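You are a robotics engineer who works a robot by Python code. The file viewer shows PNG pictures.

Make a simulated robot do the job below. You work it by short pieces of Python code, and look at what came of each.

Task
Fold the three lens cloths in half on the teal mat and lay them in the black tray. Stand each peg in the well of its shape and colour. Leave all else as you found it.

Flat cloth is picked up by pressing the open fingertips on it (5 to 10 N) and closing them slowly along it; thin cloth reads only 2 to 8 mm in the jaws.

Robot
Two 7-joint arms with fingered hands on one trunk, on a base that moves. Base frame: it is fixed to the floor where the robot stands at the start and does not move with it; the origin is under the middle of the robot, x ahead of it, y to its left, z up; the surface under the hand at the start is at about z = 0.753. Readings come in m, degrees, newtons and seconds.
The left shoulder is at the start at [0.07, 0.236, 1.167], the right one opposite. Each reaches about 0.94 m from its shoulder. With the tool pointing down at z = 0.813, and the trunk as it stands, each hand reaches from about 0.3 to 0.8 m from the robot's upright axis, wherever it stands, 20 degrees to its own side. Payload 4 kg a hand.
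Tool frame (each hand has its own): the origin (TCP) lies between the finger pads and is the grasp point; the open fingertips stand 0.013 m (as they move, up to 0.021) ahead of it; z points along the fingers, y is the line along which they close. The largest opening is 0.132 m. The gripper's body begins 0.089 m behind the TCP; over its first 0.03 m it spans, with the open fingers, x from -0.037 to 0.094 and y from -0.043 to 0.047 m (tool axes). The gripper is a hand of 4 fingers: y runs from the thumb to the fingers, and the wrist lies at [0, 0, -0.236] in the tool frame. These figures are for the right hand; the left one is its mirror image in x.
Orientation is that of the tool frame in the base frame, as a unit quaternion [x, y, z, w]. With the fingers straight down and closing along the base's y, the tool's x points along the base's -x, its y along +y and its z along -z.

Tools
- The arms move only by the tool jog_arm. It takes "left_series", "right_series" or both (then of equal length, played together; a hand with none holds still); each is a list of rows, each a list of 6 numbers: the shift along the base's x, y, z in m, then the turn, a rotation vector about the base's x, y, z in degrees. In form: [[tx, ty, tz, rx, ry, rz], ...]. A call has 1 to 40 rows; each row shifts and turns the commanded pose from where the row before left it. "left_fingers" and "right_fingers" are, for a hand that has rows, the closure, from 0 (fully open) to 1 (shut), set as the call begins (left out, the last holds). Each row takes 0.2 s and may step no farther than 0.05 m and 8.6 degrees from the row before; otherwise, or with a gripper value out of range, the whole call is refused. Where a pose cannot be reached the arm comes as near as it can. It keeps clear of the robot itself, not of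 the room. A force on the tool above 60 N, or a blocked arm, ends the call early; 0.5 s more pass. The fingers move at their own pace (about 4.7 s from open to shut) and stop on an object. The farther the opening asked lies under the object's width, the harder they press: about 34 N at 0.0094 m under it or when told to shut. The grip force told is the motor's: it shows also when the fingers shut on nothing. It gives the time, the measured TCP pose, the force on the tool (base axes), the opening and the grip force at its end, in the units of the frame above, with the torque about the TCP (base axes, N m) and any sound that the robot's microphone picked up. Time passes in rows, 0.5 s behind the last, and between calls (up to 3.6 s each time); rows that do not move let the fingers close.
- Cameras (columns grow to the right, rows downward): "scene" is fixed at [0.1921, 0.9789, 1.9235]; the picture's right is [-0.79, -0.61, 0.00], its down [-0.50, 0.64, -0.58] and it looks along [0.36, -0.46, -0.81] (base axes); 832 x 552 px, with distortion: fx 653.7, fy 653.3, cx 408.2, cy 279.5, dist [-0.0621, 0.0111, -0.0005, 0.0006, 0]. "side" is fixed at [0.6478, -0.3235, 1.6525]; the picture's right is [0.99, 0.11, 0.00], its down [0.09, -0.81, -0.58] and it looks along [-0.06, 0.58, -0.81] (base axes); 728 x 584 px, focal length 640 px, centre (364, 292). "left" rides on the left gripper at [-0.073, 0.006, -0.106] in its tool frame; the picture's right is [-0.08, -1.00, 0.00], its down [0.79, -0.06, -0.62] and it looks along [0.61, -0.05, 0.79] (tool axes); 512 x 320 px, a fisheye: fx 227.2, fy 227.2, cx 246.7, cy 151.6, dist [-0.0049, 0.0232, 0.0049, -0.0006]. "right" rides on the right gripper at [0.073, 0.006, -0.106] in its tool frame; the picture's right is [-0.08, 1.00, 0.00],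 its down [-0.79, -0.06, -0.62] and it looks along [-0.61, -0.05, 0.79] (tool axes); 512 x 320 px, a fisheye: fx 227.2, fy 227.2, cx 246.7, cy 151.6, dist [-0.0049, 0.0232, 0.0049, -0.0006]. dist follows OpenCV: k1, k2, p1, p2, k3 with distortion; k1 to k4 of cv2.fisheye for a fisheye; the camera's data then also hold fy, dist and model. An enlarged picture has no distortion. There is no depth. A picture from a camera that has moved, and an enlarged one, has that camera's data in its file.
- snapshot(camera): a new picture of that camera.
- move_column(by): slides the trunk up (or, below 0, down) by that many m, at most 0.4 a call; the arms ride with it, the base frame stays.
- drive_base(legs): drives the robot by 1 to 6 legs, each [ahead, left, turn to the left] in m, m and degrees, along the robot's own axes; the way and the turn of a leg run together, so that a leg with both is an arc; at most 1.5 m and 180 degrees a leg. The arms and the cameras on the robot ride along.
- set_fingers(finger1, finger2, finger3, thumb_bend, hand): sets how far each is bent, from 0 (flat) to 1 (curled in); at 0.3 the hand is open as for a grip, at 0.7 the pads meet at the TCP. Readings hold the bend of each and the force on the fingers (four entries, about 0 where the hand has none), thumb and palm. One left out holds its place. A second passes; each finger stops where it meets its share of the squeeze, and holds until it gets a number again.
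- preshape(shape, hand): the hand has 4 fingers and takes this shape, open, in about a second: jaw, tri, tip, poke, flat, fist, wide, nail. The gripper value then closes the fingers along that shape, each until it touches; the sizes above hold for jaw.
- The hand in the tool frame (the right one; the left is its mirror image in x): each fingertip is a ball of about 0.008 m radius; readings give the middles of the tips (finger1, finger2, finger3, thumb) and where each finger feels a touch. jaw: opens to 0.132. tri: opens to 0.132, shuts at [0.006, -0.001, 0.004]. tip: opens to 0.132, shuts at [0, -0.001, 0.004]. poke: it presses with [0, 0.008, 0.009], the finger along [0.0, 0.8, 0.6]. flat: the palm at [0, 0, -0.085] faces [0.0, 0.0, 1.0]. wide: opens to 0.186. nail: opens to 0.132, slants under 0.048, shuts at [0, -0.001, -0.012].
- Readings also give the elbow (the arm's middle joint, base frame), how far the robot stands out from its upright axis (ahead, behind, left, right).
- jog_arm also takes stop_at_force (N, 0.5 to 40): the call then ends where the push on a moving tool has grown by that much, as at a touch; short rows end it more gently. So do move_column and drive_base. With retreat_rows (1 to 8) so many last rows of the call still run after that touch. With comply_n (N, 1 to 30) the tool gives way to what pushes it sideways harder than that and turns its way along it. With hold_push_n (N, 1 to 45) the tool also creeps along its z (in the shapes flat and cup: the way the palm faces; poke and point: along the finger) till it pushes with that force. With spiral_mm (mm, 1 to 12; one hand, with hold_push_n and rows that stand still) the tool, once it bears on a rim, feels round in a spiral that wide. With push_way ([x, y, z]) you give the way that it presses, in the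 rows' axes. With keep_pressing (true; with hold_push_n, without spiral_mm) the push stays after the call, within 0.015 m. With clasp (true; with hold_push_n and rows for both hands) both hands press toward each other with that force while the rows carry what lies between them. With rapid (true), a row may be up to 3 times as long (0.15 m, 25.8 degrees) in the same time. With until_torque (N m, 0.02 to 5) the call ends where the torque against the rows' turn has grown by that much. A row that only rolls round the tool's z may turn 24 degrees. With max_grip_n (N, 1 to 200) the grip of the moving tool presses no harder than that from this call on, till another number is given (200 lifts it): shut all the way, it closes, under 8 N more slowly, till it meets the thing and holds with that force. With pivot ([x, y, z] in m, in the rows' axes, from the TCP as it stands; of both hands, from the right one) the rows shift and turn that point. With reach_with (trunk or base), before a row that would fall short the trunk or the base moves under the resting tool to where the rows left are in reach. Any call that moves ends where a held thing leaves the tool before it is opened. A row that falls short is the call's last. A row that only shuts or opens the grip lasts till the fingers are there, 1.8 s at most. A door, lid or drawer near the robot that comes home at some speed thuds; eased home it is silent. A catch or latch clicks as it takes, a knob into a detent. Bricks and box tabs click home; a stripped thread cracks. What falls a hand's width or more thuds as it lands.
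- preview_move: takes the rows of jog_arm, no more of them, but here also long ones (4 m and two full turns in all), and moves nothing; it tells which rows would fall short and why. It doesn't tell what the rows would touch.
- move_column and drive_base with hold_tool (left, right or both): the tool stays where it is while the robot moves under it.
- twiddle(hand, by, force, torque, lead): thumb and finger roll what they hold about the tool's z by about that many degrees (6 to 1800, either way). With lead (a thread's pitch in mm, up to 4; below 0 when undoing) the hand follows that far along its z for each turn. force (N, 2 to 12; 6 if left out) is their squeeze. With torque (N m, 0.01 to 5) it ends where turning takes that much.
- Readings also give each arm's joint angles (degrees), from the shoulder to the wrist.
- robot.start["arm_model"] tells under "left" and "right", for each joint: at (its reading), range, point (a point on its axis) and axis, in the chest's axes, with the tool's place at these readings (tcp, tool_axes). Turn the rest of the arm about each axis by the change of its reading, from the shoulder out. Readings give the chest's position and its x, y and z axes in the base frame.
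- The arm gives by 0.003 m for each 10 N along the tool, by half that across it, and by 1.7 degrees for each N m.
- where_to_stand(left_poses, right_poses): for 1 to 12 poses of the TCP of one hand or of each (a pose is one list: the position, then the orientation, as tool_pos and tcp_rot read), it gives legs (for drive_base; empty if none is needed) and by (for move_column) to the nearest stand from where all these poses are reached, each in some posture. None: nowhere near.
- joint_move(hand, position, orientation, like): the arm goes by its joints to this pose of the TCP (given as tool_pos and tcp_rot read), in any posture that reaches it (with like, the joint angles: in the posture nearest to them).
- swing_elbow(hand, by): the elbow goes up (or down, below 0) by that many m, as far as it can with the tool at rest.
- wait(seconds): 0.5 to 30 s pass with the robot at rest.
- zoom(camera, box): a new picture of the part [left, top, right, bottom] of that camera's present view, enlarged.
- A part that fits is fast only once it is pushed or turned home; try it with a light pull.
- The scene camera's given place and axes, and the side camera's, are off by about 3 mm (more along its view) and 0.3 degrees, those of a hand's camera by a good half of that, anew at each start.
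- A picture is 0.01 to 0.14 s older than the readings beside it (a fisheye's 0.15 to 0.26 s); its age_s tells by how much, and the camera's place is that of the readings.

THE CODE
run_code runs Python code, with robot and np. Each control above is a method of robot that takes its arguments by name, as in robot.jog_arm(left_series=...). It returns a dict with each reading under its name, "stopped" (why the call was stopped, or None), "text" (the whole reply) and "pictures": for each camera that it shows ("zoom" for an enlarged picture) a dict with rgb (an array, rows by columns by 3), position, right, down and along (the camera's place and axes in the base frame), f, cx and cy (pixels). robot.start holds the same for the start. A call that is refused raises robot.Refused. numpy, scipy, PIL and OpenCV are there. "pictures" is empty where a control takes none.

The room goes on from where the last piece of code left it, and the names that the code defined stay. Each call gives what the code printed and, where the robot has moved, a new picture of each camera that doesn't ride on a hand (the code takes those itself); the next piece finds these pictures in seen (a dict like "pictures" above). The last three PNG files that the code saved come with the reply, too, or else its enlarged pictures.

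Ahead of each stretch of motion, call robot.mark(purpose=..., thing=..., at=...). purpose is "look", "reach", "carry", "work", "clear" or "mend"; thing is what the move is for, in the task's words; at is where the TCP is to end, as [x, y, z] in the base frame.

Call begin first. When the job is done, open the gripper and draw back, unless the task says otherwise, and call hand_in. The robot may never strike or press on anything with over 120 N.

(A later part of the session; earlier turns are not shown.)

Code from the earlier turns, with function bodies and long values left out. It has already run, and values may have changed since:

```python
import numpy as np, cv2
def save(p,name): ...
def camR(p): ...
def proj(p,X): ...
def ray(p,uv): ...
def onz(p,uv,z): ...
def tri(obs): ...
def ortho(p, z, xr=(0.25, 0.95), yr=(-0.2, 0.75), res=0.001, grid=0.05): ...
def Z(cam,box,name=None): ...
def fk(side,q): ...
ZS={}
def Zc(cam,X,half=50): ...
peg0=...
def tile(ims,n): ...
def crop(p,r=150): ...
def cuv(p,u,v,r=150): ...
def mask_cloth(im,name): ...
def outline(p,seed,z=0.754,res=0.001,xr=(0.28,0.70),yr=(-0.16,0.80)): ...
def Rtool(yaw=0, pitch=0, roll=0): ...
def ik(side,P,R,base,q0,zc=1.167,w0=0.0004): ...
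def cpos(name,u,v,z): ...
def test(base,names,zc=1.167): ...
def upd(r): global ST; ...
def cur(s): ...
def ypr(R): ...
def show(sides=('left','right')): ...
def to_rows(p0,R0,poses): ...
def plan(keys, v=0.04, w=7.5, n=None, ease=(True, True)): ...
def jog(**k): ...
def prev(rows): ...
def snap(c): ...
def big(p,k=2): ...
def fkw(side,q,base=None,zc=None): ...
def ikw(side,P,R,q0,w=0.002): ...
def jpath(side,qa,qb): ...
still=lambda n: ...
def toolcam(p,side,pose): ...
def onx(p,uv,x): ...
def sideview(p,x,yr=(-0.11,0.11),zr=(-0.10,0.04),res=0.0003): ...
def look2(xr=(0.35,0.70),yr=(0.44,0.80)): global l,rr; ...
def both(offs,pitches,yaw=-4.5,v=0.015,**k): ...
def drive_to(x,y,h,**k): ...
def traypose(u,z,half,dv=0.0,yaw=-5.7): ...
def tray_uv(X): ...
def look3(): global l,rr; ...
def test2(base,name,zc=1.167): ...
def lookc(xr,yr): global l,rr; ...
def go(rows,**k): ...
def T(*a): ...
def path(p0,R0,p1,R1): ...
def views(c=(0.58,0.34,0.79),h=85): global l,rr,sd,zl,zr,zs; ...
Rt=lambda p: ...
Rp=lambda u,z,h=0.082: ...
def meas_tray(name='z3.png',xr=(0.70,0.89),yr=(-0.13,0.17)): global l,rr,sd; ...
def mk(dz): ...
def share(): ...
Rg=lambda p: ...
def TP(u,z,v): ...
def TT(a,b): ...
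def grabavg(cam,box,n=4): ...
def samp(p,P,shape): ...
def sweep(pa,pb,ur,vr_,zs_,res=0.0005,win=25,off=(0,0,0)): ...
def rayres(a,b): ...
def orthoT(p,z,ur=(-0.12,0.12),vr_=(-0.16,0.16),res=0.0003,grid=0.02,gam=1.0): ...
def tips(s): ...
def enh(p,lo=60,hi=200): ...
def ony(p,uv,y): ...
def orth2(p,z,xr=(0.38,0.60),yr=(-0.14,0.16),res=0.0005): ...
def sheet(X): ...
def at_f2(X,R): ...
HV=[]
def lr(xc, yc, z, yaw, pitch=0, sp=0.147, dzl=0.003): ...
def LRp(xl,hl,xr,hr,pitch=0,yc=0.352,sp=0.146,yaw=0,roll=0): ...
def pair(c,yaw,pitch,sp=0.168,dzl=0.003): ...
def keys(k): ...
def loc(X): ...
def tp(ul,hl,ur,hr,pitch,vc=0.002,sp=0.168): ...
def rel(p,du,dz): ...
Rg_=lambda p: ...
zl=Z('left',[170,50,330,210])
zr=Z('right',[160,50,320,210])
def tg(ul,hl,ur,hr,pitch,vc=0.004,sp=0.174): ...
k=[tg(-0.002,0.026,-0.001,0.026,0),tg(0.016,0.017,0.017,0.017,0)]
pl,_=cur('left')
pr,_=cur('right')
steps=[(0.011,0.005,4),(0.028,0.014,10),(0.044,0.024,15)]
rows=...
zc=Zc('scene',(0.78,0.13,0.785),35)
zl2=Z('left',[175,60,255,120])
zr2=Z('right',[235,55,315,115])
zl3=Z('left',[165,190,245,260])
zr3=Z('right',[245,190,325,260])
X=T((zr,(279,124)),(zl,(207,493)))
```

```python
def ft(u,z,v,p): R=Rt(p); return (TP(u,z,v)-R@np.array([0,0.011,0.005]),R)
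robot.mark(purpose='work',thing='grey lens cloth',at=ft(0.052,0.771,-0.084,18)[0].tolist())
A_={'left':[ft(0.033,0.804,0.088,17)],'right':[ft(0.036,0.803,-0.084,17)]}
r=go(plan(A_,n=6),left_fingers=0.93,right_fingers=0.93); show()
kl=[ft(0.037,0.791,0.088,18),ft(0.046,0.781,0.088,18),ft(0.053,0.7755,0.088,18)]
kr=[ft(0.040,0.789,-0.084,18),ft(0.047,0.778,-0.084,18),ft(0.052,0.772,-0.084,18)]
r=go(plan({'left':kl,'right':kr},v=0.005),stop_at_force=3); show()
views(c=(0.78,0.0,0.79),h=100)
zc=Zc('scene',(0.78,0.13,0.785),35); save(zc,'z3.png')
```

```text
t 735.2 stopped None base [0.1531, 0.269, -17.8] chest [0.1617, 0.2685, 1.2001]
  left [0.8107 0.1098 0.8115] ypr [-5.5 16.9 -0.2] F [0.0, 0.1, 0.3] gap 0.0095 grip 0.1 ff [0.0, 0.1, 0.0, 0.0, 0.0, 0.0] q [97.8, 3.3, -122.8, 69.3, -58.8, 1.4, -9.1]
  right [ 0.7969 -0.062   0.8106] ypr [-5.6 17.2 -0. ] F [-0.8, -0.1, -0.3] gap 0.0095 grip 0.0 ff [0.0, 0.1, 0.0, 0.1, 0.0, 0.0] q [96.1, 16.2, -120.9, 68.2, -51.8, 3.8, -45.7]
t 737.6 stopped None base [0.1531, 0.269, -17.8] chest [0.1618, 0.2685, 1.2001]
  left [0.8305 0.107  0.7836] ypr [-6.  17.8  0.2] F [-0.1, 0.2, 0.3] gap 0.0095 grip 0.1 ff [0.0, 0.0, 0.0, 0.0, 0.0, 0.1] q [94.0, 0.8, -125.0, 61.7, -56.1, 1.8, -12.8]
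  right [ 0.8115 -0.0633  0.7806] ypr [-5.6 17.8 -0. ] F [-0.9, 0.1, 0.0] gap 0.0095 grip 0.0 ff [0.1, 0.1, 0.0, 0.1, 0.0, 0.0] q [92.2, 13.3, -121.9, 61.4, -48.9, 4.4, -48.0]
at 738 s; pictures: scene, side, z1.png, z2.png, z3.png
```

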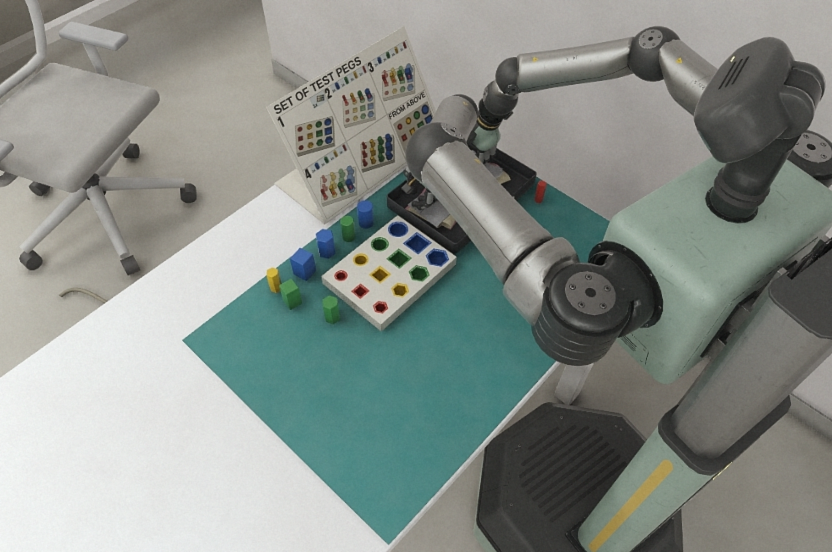

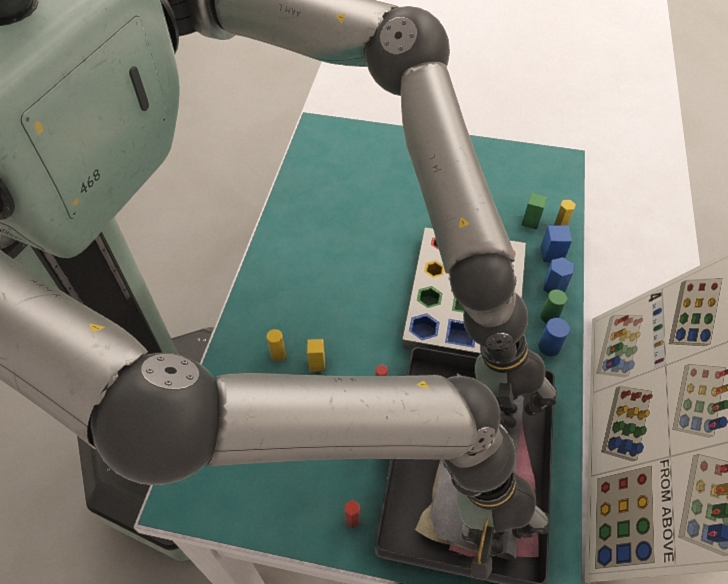

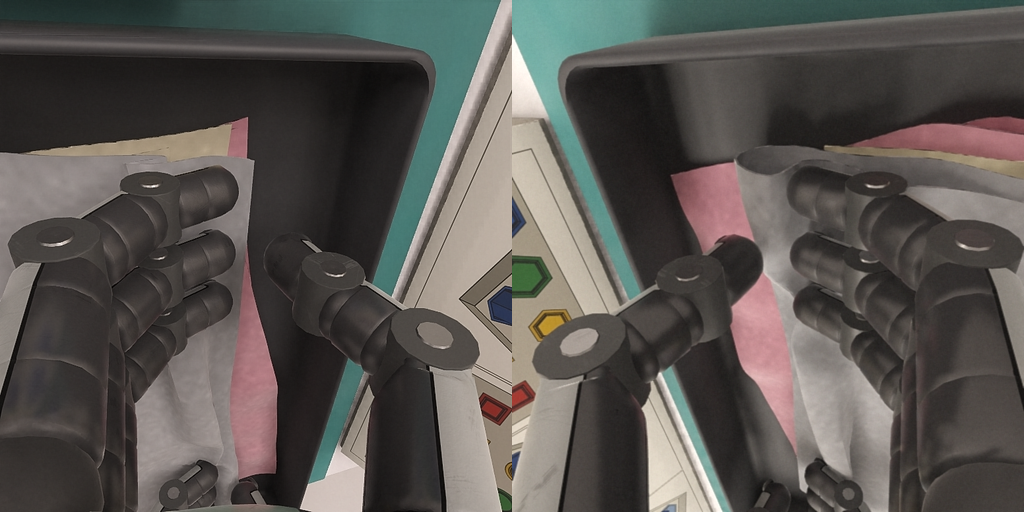

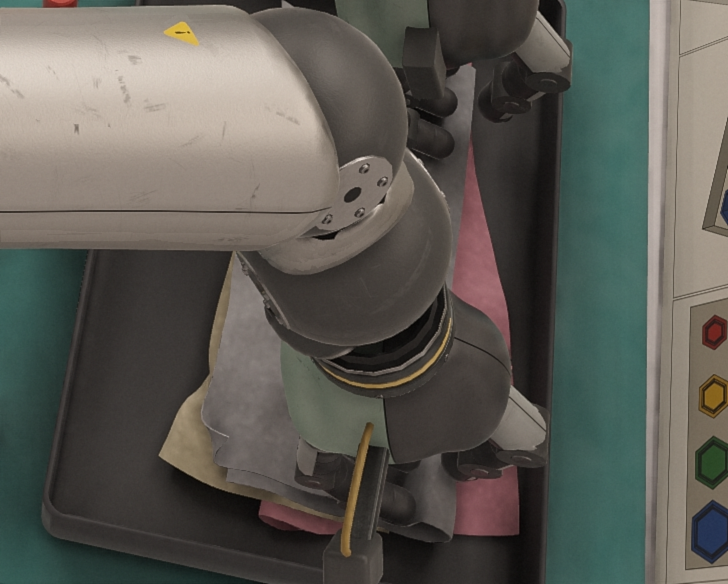

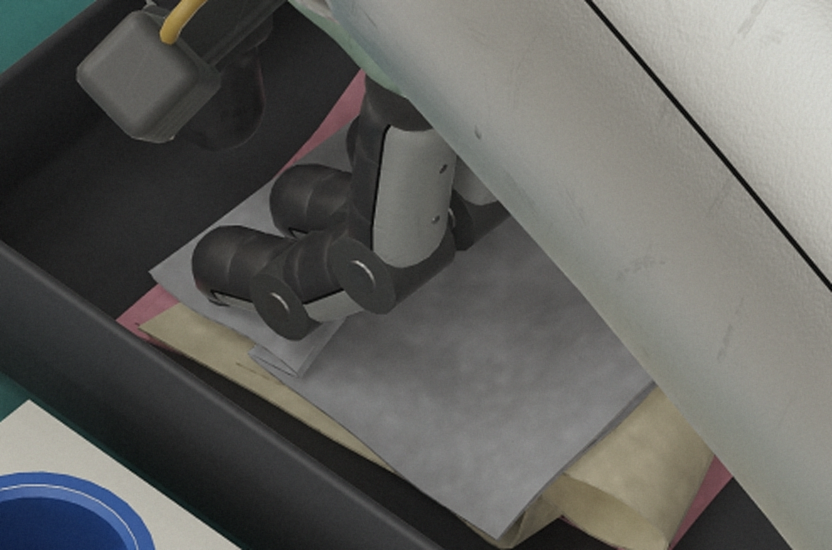

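```python
pl,_=cur('left'); pr,_=cur('right')
kl=[(pl+[-0.002,0,0.028],Rt(17)),(pl+[-0.012,0.01,0.085],Rt(12))]
kr=[(pr+[-0.002,0,0.028],Rt(17)),(pr+[-0.06,0.0,0.095],Rt(10))]
robot.mark(purpose='clear',thing='grey lens cloth',at=kr[-1][0].tolist())
r=go(plan({'left':kl,'right':kr},v=0.016,w=3)); show()
views(c=(0.76,0.02,0.78),h=105)
zc=Zc('scene',(0.76,0.10,0.775),45); save(zc,'z3.png')
```

```text
t 740.1 stopped None base [0.1531, 0.269, -17.8] chest [0.1616, 0.2683, 1.2001]
  left [0.8183 0.1163 0.8687] ypr [-5.8 12.  -0.2] F [-0.1, 0.3, 0.1] gap 0.0095 grip 0.2 ff [0.1, 0.0, 0.0, 0.1, 0.0, 0.0] q [103.0, 4.0, -121.3, 66.2, -63.3, 12.0, -13.5]
  right [ 0.7517 -0.0631  0.8758] ypr [-5.7 10.6  0.2] F [-0.7, 0.3, 0.0] gap 0.0095 grip 0.0 ff [0.1, 0.0, 0.0, 0.0, 0.0, 0.0] q [103.4, 20.3, -117.5, 76.3, -62.8, 10.0, -44.1]
at 740 s; pictures: scene, side, z1.png, z2.png, z3.png
```

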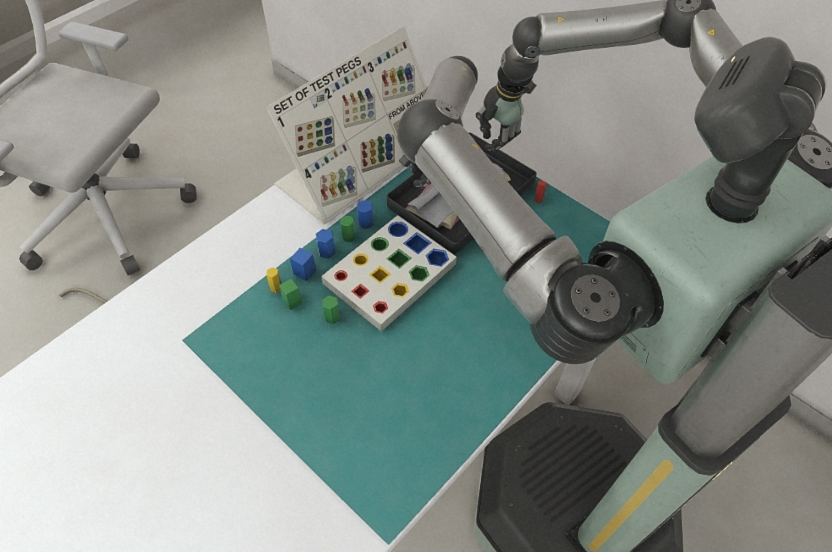

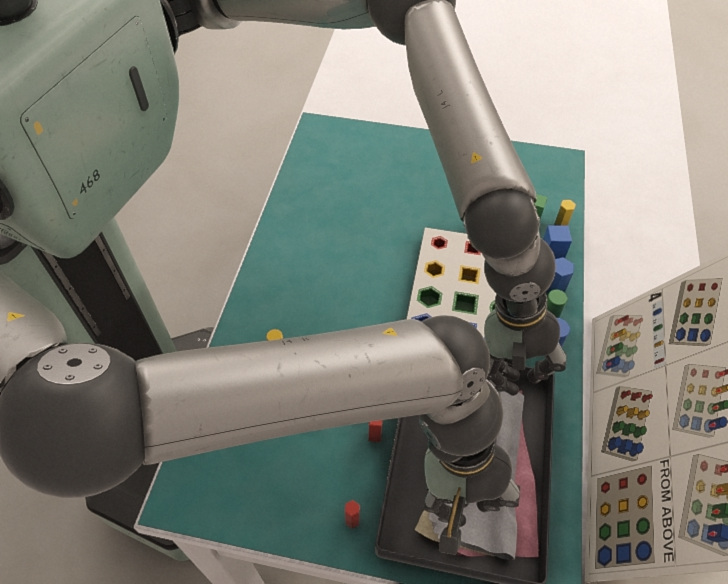

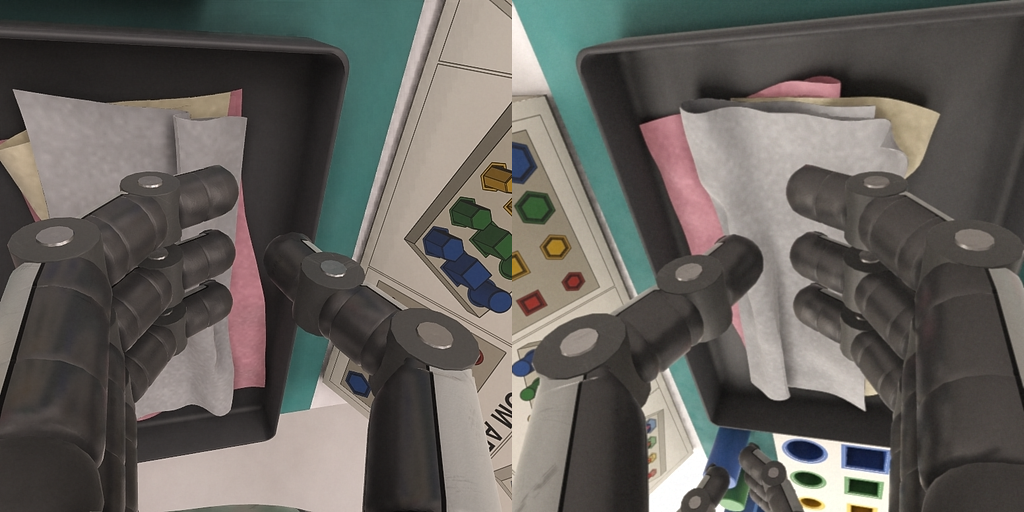

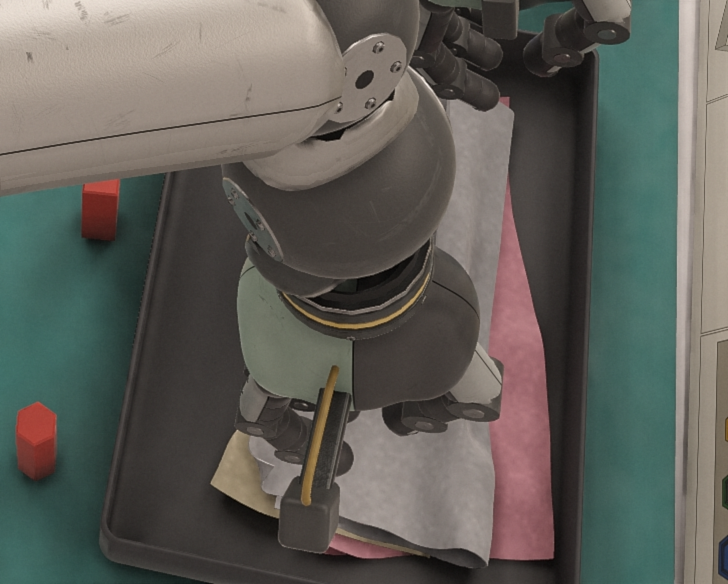

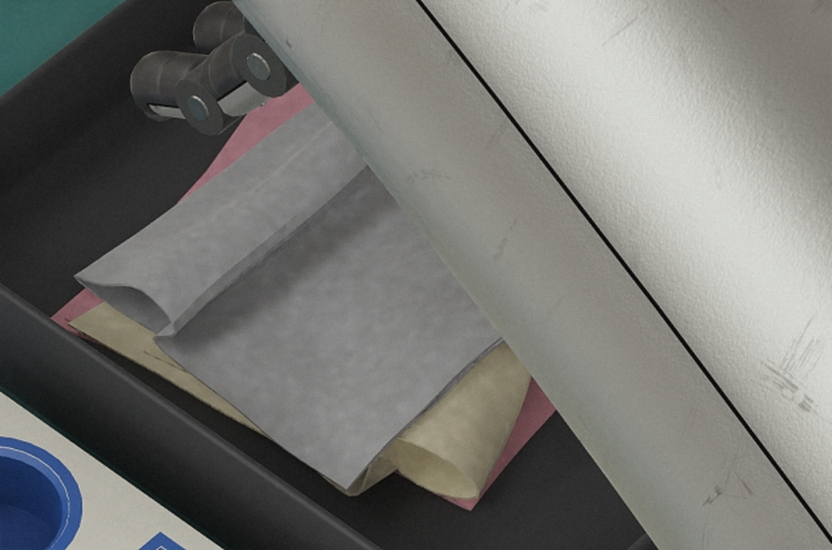

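```python
print(list(ZS.keys())); print(len(HV)); print(peg0)
save(tile([ZS['board%d'%i,'side']['rgb'] for i in range(4)],2),'a.png')
names=['blue_round','green_round','blue_hex','blue_sq','yellow_hex','green_sq','green_hex','red_round','red_sq','red_hex','yellow_sq','yellow_round']
save(tile([cv2.resize(ZS[n,'side']['rgb'],None,fx=0.5,fy=0.5,interpolation=cv2.INTER_AREA) for n in names],4),'b.png')
save(tile([cv2.resize(ZS[n,'scene']['rgb'],None,fx=0.45,fy=0.45,interpolation=cv2.INTER_AREA) for n in names],4),'c.png')
print({k:(v if not hasattr(v,'shape') else v.shape) for k,v in HV[0][1].items()})
```

```text
[('blue_round', 'side'), ('blue_round', 'scene'), ('green_round', 'side'), ('green_round', 'scene'), ('blue_hex', 'side'), ('blue_hex', 'scene'), ('blue_sq', 'side'), ('blue_sq', 'scene'), ('yellow_hex', 'side'), ('yellow_hex', 'scene'), ('green_sq', 'side'), ('green_sq', 'scene'), ('green_hex', 'side'), ('green_hex', 'scene'), ('red_round', 'side'), ('red_round', 'scene'), ('red_sq', 'side'), ('red_sq', 'scene'), ('red_hex', 'side'), ('red_hex', 'scene'), ('yellow_sq', 'side'), ('yellow_sq', 'scene'), ('yellow_round', 'side'), ('yellow_round', 'scene'), ('board', 'side'), ('tray', 'side'), ('board0', 'side'), ('board1', 'side'), ('board2', 'side'), ('board3', 'side'), ('board', 'scene'), ('tray', 'scene'), ('board0', 'scene'), ('board1', 'scene'), ('board2', 'scene'), ('board3', 'scene')]
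14
{'blue_round': (0.887, 0.24), 'green_round': (0.89, 0.298), 'blue_hex': (0.9, 0.362), 'blue_sq': (0.9, 0.435), 'yellow_hex': (0.922, 0.51), 'green_sq': (0.865, 0.51), 'green_hex': (0.772, 0.488), 'red_round': (0.62, 0.135), 'red_sq': (0.62, 0.053), 'red_hex': (0.602, -0.073), 'yellow_sq': (0.516, 0.162), 'yellow_round': (0.452, 0.175)}
{'position': (3,), 'right': (3,), 'down': (3,), 'along': (3,), 'f': 649.6, 'cx': 167.9, 'cy': 545.2, 'age_s': 0.169, 'rgb': (512, 512, 3)}
at 740 s; pictures: a.png, b.png, c.png
```

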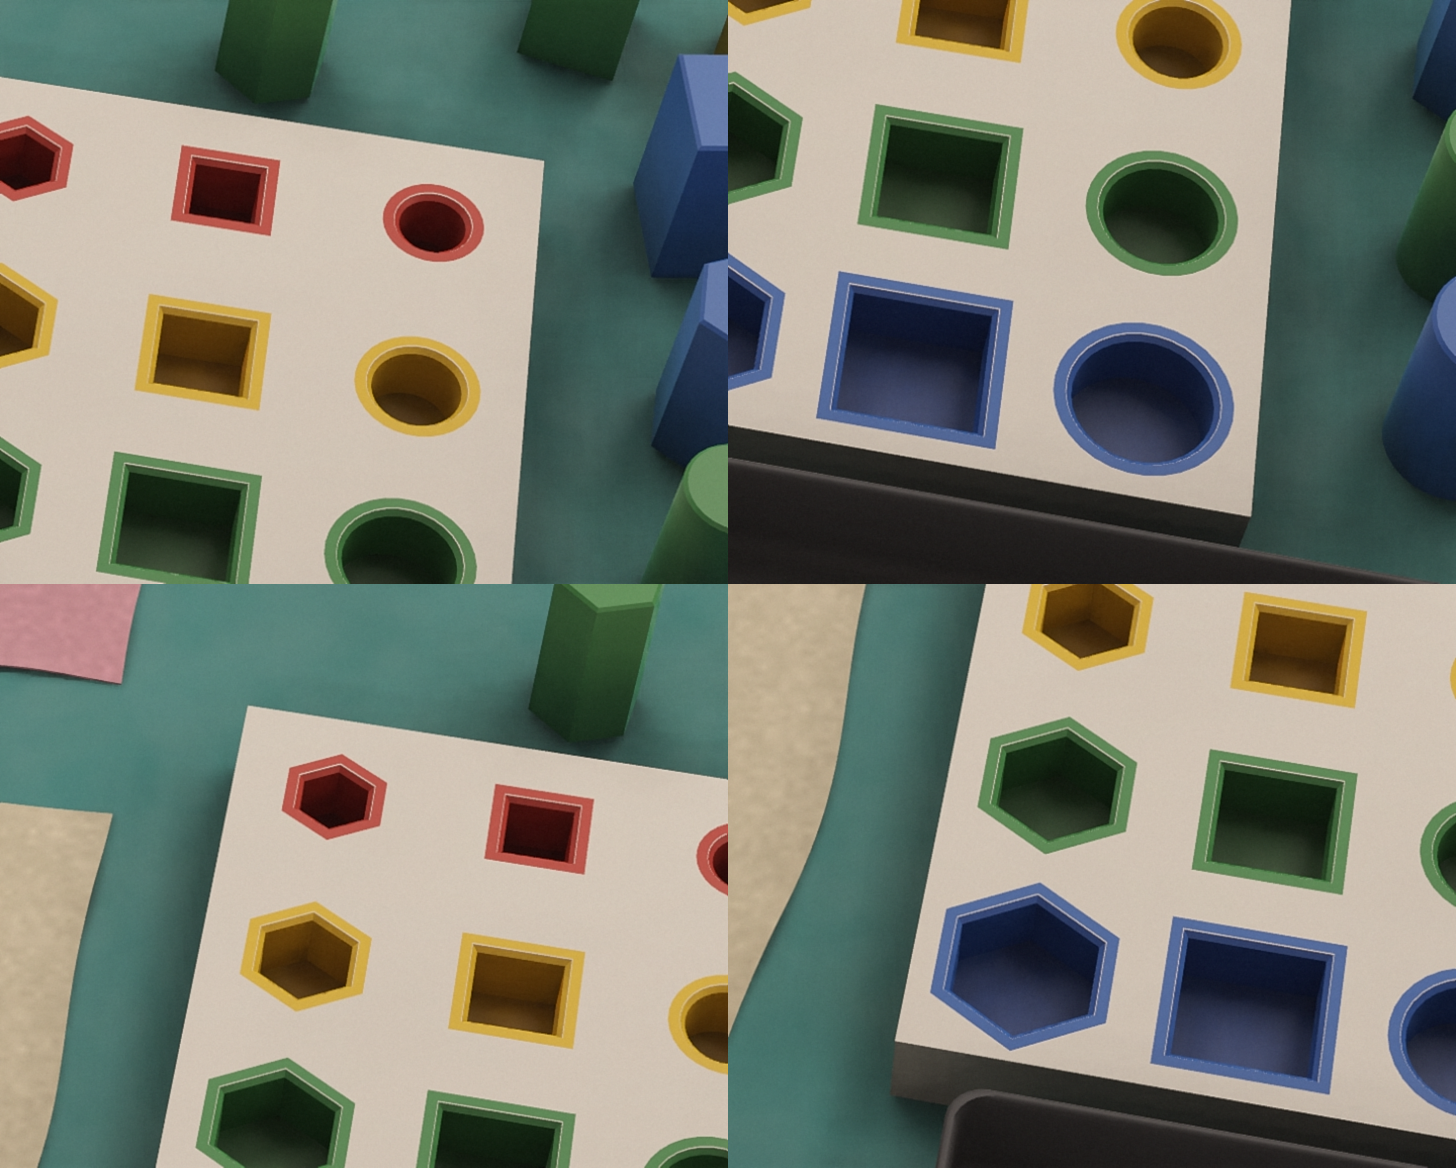

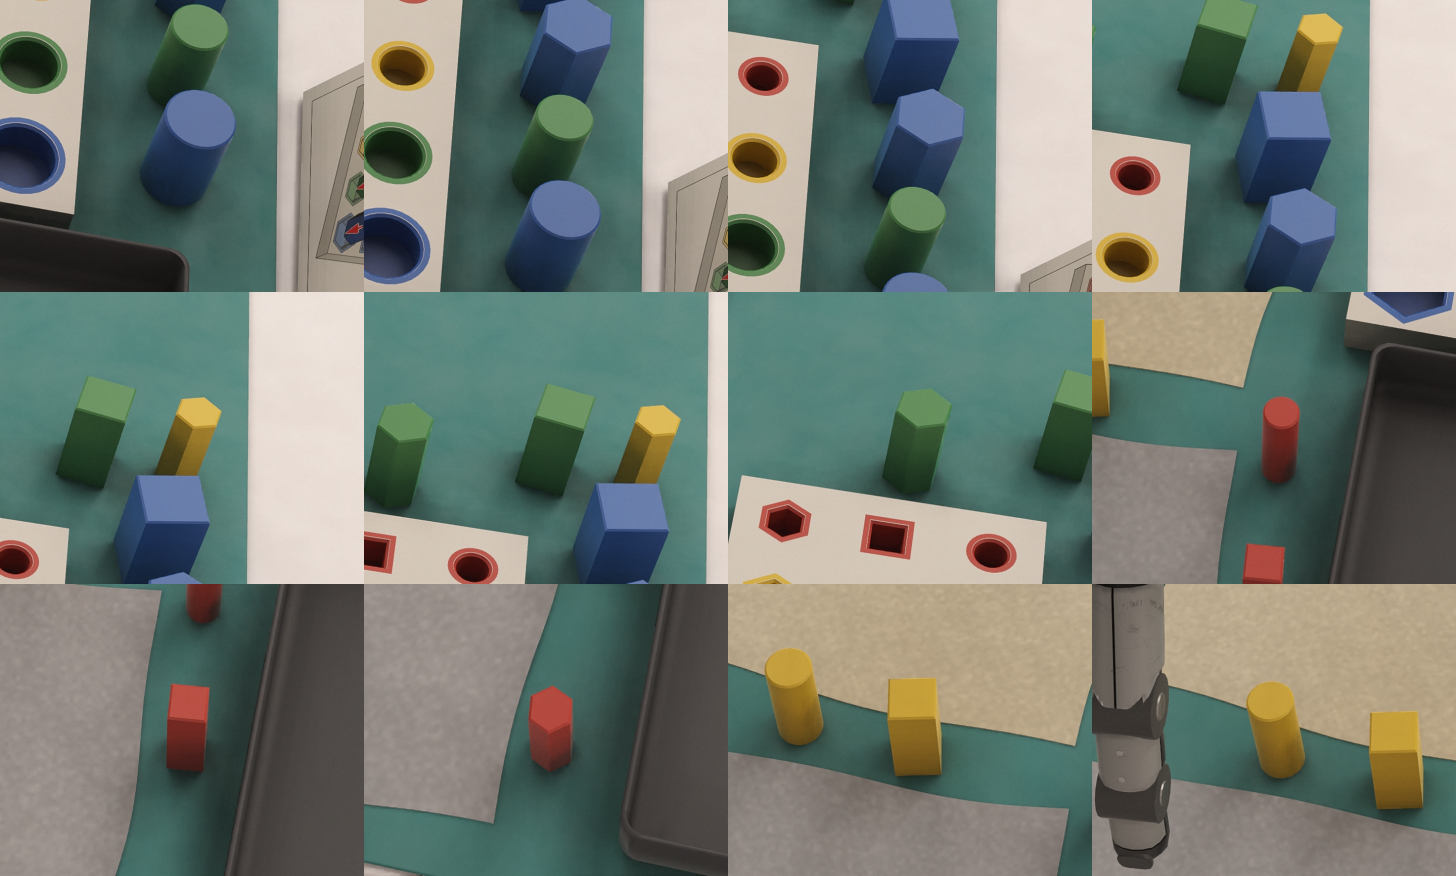

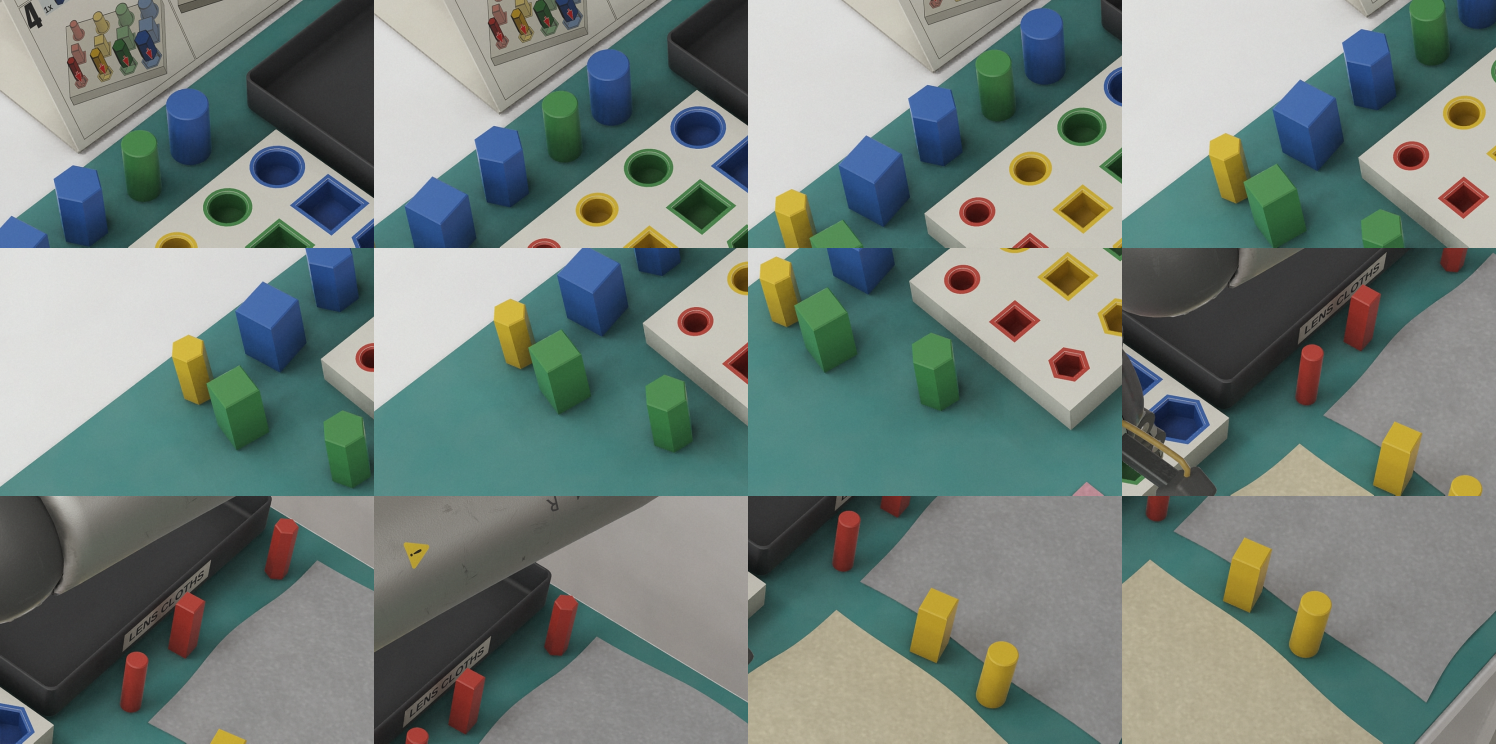

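```python
from scipy.optimize import least_squares
from scipy.ndimage import map_coordinates, gaussian_filter
COLS=['blue','green','yellow','red']; SHP=['hex','sq','round']
def outline(shape,size,yaw,n=None,trim=0.12):
    # size across flats (or diameter); yaw: direction of a flat's normal. gives points and outward normals (2D)
    P=[];N=[]
    if shape=='round':
        a=np.linspace(0,2*np.pi,n or 48,endpoint=False); N=np.c_[np.cos(a),np.sin(a)]; return N*size/2,N
    k=4 if shape=='sq' else 6; hl=size/2*np.tan(np.pi/k)
    for i in range(k):
        a=np.radians(yaw)+2*np.pi*i/k; nn=np.array([np.cos(a),np.sin(a)]); t=np.array([-nn[1],nn[0]])
        for s in np.linspace(-1+2*trim,1-2*trim,(n or 48)//k): P.append(nn*size/2+t*hl*s); N.append(nn)
    return np.array(P),np.array(N)
def sat(p):
    if 'sat' not in p:
        im=p['rgb'].astype(np.float32); p['sat']=gaussian_filter(im.min(2),0.8)
    return p['sat']
def edge_find(p,img,X,Nw,rng,sign=1,step=0.0001,thr=8):
    # search along the world direction Nw for the steepest rise (sign=1) of img; gives offsets in m (nan if none)
    s=np.arange(-rng,rng+1e-9,step); Q=X[:,None,:]+Nw[:,None,:]*s[None,:,None]
    uv=proj(p,Q.reshape(-1,3)); H,W=img.shape[:2]
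    ok=((uv[:,0]>2)&(uv[:,0]<W-3)&(uv[:,1]>2)&(uv[:,1]<H-3)).reshape(len(X),-1).all(1)
    if img.ndim==2:
        v=map_coordinates(img,[uv[:,1],uv[:,0]],order=1,mode='nearest').reshape(len(X),-1)
        g=np.gradient(gaussian_filter(v,(0,2)),axis=1)*sign*10
    else:
        g=0
        for c in range(3):
            v=map_coordinates(img[...,c],[uv[:,1],uv[:,0]],order=1,mode='nearest').reshape(len(X),-1)
            g=g+(np.gradient(gaussian_filter(v,(0,2)),axis=1)*10)**2
        g=np.sqrt(g)
    i=g.argmax(1); m=g.max(1); off=s[i].copy()
    off[(~ok)|(m<thr)|(i<2)|(i>len(s)-3)]=np.nan
    return off,m
BP=dict(x=0.750,y=0.322,yaw=-5.3,z=0.775,pu=0.059,pv=0.058)
RING={'blue':0.046,'green':0.040,'yellow':0.034,'red':0.028}
def well_xy(col,shape,B=None):
    B=B or BP; a=np.radians(B['yaw']); u=(SHP.index(shape)-1)*B['pu']; v=(COLS.index(col)-1.5)*B['pv']
    return np.array([B['x']+u*np.cos(a)-v*np.sin(a),B['y']+u*np.sin(a)+v*np.cos(a)])
im=ortho(ZS['board','side'],0.775,(0.64,0.86),(0.185,0.46),0.00025,0)
for c in COLS:
    for s in SHP:
        P,N=outline(s,RING[c],BP['yaw']); P=P+well_xy(c,s)
        for q in P: cv2.circle(im,(int((0.46-q[1])/0.00025),int((0.86-q[0])/0.00025)),1,(255,0,255),-1)
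save(im,'a.png')
```

```text
at 740 s; pictures: a.png
```

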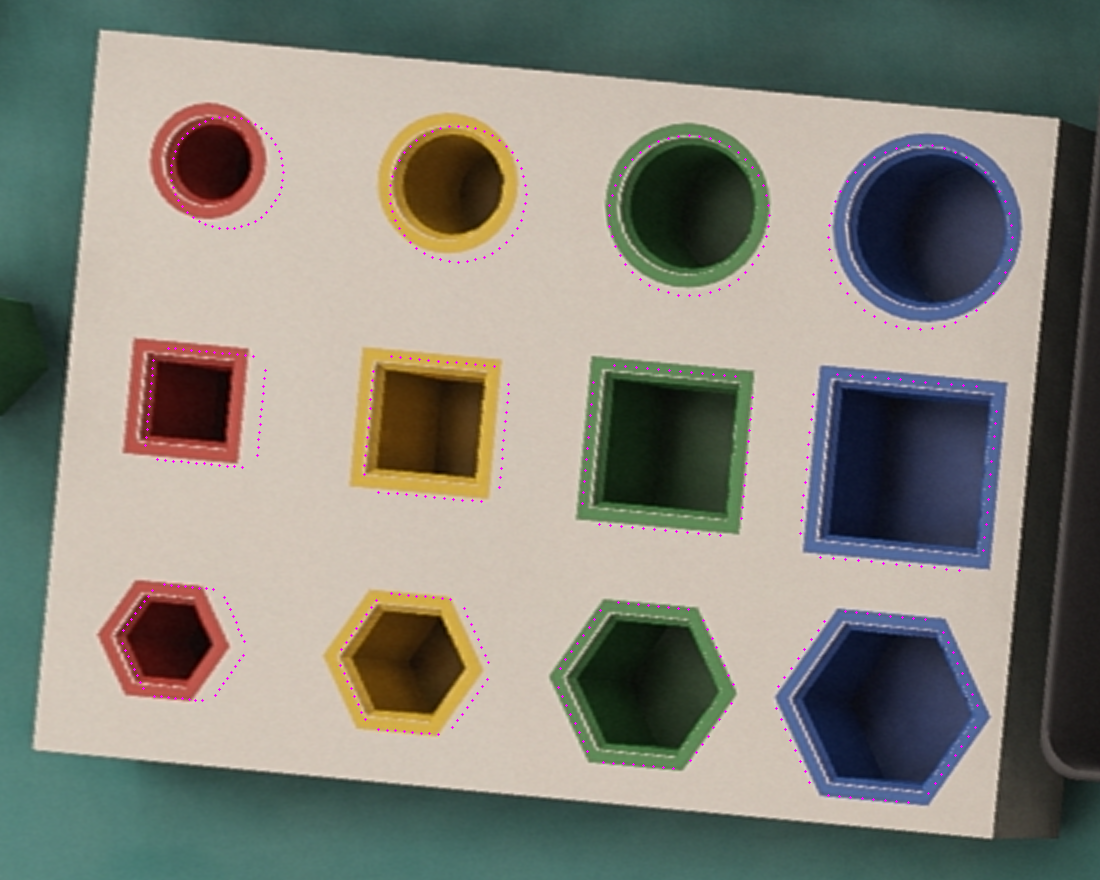

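```python
BP=dict(x=0.7512,y=0.3232,yaw=-5.3,z=0.775,pu=0.06,pv=0.06)
RING={'blue':0.047,'green':0.041,'yellow':0.035,'red':0.029}
def board_pts(B,ring=None,skip=()):
    ring=ring or RING; X=[];N=[]
    for c in COLS:
        for s in SHP:
            if (c,s) in skip: continue
            P,n=outline(s,ring[c],B['yaw'],36); X.append(np.c_[P+well_xy(c,s,B),np.full(len(P),B['z'])]); N.append(np.c_[n,np.zeros(len(n))])
    return np.vstack(X),np.vstack(N)
def fit_board(pics,B0,free=('x','y','yaw','z'),rngs=(0.0045,0.003,0.0015,0.001),freering=False,skip=(),verbose=True):
    B=dict(B0); ring=dict(RING)
    for rng in rngs:
        X,N=board_pts(B,ring,skip); obs=[]
        for p in pics:
            off,m=edge_find(p,sat(p),X,N,rng,1,thr=25); ok=~np.isnan(off)
            if ok.sum()<5: continue
            Q=X[ok]+N[ok]*off[ok,None]; d=Q-np.array(p['position']); obs.append((np.where(ok)[0],np.array(p['position']),d))
        if not obs: return None
        def res(v):
            b=dict(B); b.update(zip(free,v[:len(free)])); rg=dict(zip(COLS,v[len(free):])) if freering else ring
            X2,N2=board_pts(b,rg,skip); out=[]
            for idx,o,d in obs:
                Q=o+d*((b['z']-o[2])/d[:,2])[:,None]; out.append(((Q-X2[idx])*N2[idx]).sum(1))
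            return np.concatenate(out)*1000
        v0=[B[k] for k in free]+([ring[c] for c in COLS] if freering else [])
        s=least_squares(res,v0,loss='cauchy',f_scale=max(0.15,rng*120),x_scale=[1 if k=='yaw' else 0.001 for k in free]+[0.001]*(4*freering))
        B.update(zip(free,s.x))
        if freering: ring=dict(zip(COLS,s.x[len(free):]))
    r=res(s.x)
    if verbose: print({k:round(float(v),4) for k,v in B.items()},'n',len(r),'med',round(float(np.median(abs(r))),3),'inl',round(float((abs(r)<0.4).mean()),2),{k:round(float(v),4) for k,v in ring.items()} if freering else '')
    return B
ps=[ZS['board%d'%i,'side'] for i in range(4)]; pc=[ZS['board%d'%i,'scene'] for i in range(4)]
Bs=fit_board(ps,BP,('x','y','yaw','pu','pv'),freering=True)
Bc=fit_board(pc,BP,('x','y','yaw','pu','pv'),freering=True,rngs=(0.006,0.0045,0.003,0.0015,0.001))
for i,(cam,p) in enumerate(HV):
    if p.get('model'): continue
    print(i,cam,np.round(p['position'],3),end=' '); b=fit_board([p],Bs,rngs=(0.007,0.005,0.003,0.0015,0.001))
    if b is None: print()
```

```text
{'x': 0.7517, 'y': 0.3237, 'yaw': -5.2974, 'z': 0.775, 'pu': 0.0602, 'pv': 0.0602} n 924 med 0.001 inl 1.0 {'blue': 0.0469, 'green': 0.041, 'yellow': 0.035, 'red': 0.0289}
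{'x': 0.7482, 'y': 0.3225, 'yaw': -5.4486, 'z': 0.775, 'pu': 0.06, 'pv': 0.06} n 1386 med 0.099 inl 1.0 {'blue': 0.0469, 'green': 0.0409, 'yellow': 0.0349, 'red': 0.0289}
0 left [0.684 0.407 1.092] {'x': 0.7511, 'y': 0.3126, 'yaw': -5.2998, 'z': 0.7801, 'pu': 0.0602, 'pv': 0.0602} n 309 med 0.098 inl 0.92 
1 left [0.684 0.407 1.092] {'x': 0.7509, 'y': 0.3126, 'yaw': -5.2353, 'z': 0.7805, 'pu': 0.0602, 'pv': 0.0602} n 164 med 0.097 inl 0.99 
2 left [0.684 0.407 1.092] {'x': 0.7512, 'y': 0.3126, 'yaw': -5.3327, 'z': 0.7804, 'pu': 0.0602, 'pv': 0.0602} n 177 med 0.093 inl 0.98 
4 right [0.783 0.13  1.088] {'x': 0.7519, 'y': 0.3251, 'yaw': -4.9523, 'z': 0.78, 'pu': 0.0602, 'pv': 0.0602} n 64 med 0.086 inl 0.95 
5 right [0.783 0.13  1.088] {'x': 0.7519, 'y': 0.3251, 'yaw': -5.0447, 'z': 0.7802, 'pu': 0.0602, 'pv': 0.0602} n 104 med 0.094 inl 0.96 
7 left [0.605 0.496 1.038] {'x': 0.7558, 'y': 0.3157, 'yaw': -5.2127, 'z': 0.7772, 'pu': 0.0602, 'pv': 0.0602} n 143 med 0.364 inl 0.51 
8 right [0.594 0.204 1.039] {'x': 0.753, 'y': 0.3237, 'yaw': -4.8923, 'z': 0.7792, 'pu': 0.0602, 'pv': 0.0602} n 366 med 0.097 inl 0.98 
9 left [0.581 0.494 1.039] {'x': 0.7541, 'y': 0.3195, 'yaw': -5.0571, 'z': 0.7821, 'pu': 0.0602, 'pv': 0.0602} n 140 med 0.089 inl 0.78 
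10 right [0.581 0.18  1.036] {'x': 0.7529, 'y': 0.324, 'yaw': -4.8963, 'z': 0.7792, 'pu': 0.0602, 'pv': 0.0602} n 270 med 0.096 inl 0.98 
11 left [0.707 0.259 1.061] {'x': 0.7501, 'y': 0.3143, 'yaw': -5.3535, 'z': 0.7801, 'pu': 0.0602, 'pv': 0.0602} n 160 med 0.005 inl 1.0 
12 left [0.57  0.171 1.045] 
13 right [ 0.549 -0.148  1.042]
at 740 s; pictures: none, as the robot has not moved
```

```python
BP.update(pu=0.06,pv=0.06)
Bs=fit_board(ps,dict(Bs,pu=0.06,pv=0.06)); Bc=fit_board(pc,dict(Bc,pu=0.06,pv=0.06))
Bl=fit_board([HV[11][1]],dict(x=0.75,y=0.3143,yaw=-5.3,z=0.781,pu=0.06,pv=0.06),rngs=(0.002,0.001))
Br=fit_board([HV[8][1]],dict(x=0.753,y=0.3237,yaw=-4.9,z=0.78,pu=0.06,pv=0.06),rngs=(0.002,0.001))
def orthoW(p,c,z,yaw,h=0.03,res=0.0001,grid=0.005):
    g=np.arange(h,-h,-res); U,V=np.meshgrid(g,g,indexing='ij'); a=np.radians(yaw)
    P=np.stack([c[0]+U.ravel()*np.cos(a)-V.ravel()*np.sin(a),c[1]+U.ravel()*np.sin(a)+V.ravel()*np.cos(a),np.full(U.size,z)],1)
    uv=proj(p,P).reshape(*U.shape,2).astype(np.float32)
    im=cv2.remap(np.uint8(np.clip(p['rgb'],0,255)),uv[...,0],uv[...,1],cv2.INTER_CUBIC)
    if grid:
        ov=im.copy()
        for t in np.arange(-np.floor(h/grid)*grid,h,grid):
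            r_=int(round((h-t)/res)); col=(255,0,255) if abs(t)<1e-6 else (255,255,255)
            cv2.line(ov,(0,r_),(len(g),r_),col,1); cv2.line(ov,(r_,0),(r_,len(g)),col,1)
        im=cv2.addWeighted(im,0.78,ov,0.22,0)
    return im
g_=lambda im:np.uint8((im/255.)**0.6*255)
save(tile([g_(orthoW(HV[11][1],well_xy('blue','sq',Bl),Bl['z'],Bl['yaw'])),g_(orthoW(HV[8][1],well_xy('green','sq',Br),Br['z'],Br['yaw']))],2),'a.png')
```

```text
{'x': 0.7514, 'y': 0.322, 'yaw': -5.296, 'z': 0.7774, 'pu': 0.06, 'pv': 0.06} n 924 med 0.098 inl 1.0 
{'x': 0.7483, 'y': 0.3224, 'yaw': -5.446, 'z': 0.7749, 'pu': 0.06, 'pv': 0.06} n 1385 med 0.099 inl 1.0 
{'x': 0.75, 'y': 0.3141, 'yaw': -5.3652, 'z': 0.7808, 'pu': 0.06, 'pv': 0.06} n 160 med 0.018 inl 1.0 
{'x': 0.7526, 'y': 0.3234, 'yaw': -4.9143, 'z': 0.7799, 'pu': 0.06, 'pv': 0.06} n 366 med 0.104 inl 0.96
at 740 s; pictures: a.png
```

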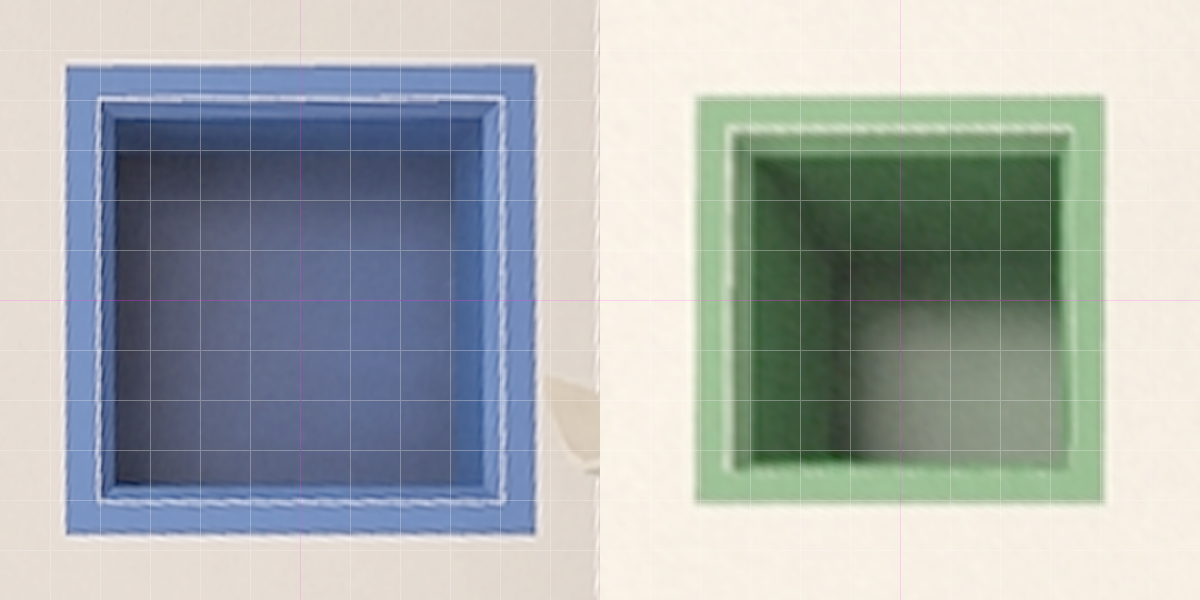

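```python
peg1=dict(blue_round=(0.888,0.239),green_round=(0.892,0.298),blue_hex=(0.90,0.362),blue_sq=(0.903,0.435),yellow_hex=(0.922,0.51),green_sq=(0.869,0.510),green_hex=(0.775,0.487),red_round=(0.621,0.135),red_sq=(0.621,0.055),red_hex=(0.602,-0.071),yellow_sq=(0.516,0.162),yellow_round=(0.452,0.175))
save(tile([orthoW(ZS[n,'side'],peg1[n],0.809,0,h=0.035,res=0.0002) for n in names],4),'a.png')
save(tile([orthoW(ZS[n,'scene'],peg1[n],0.807,0,h=0.035,res=0.0002) for n in names],4),'b.png')
```

```text
at 740 s; pictures: a.png, b.png
```

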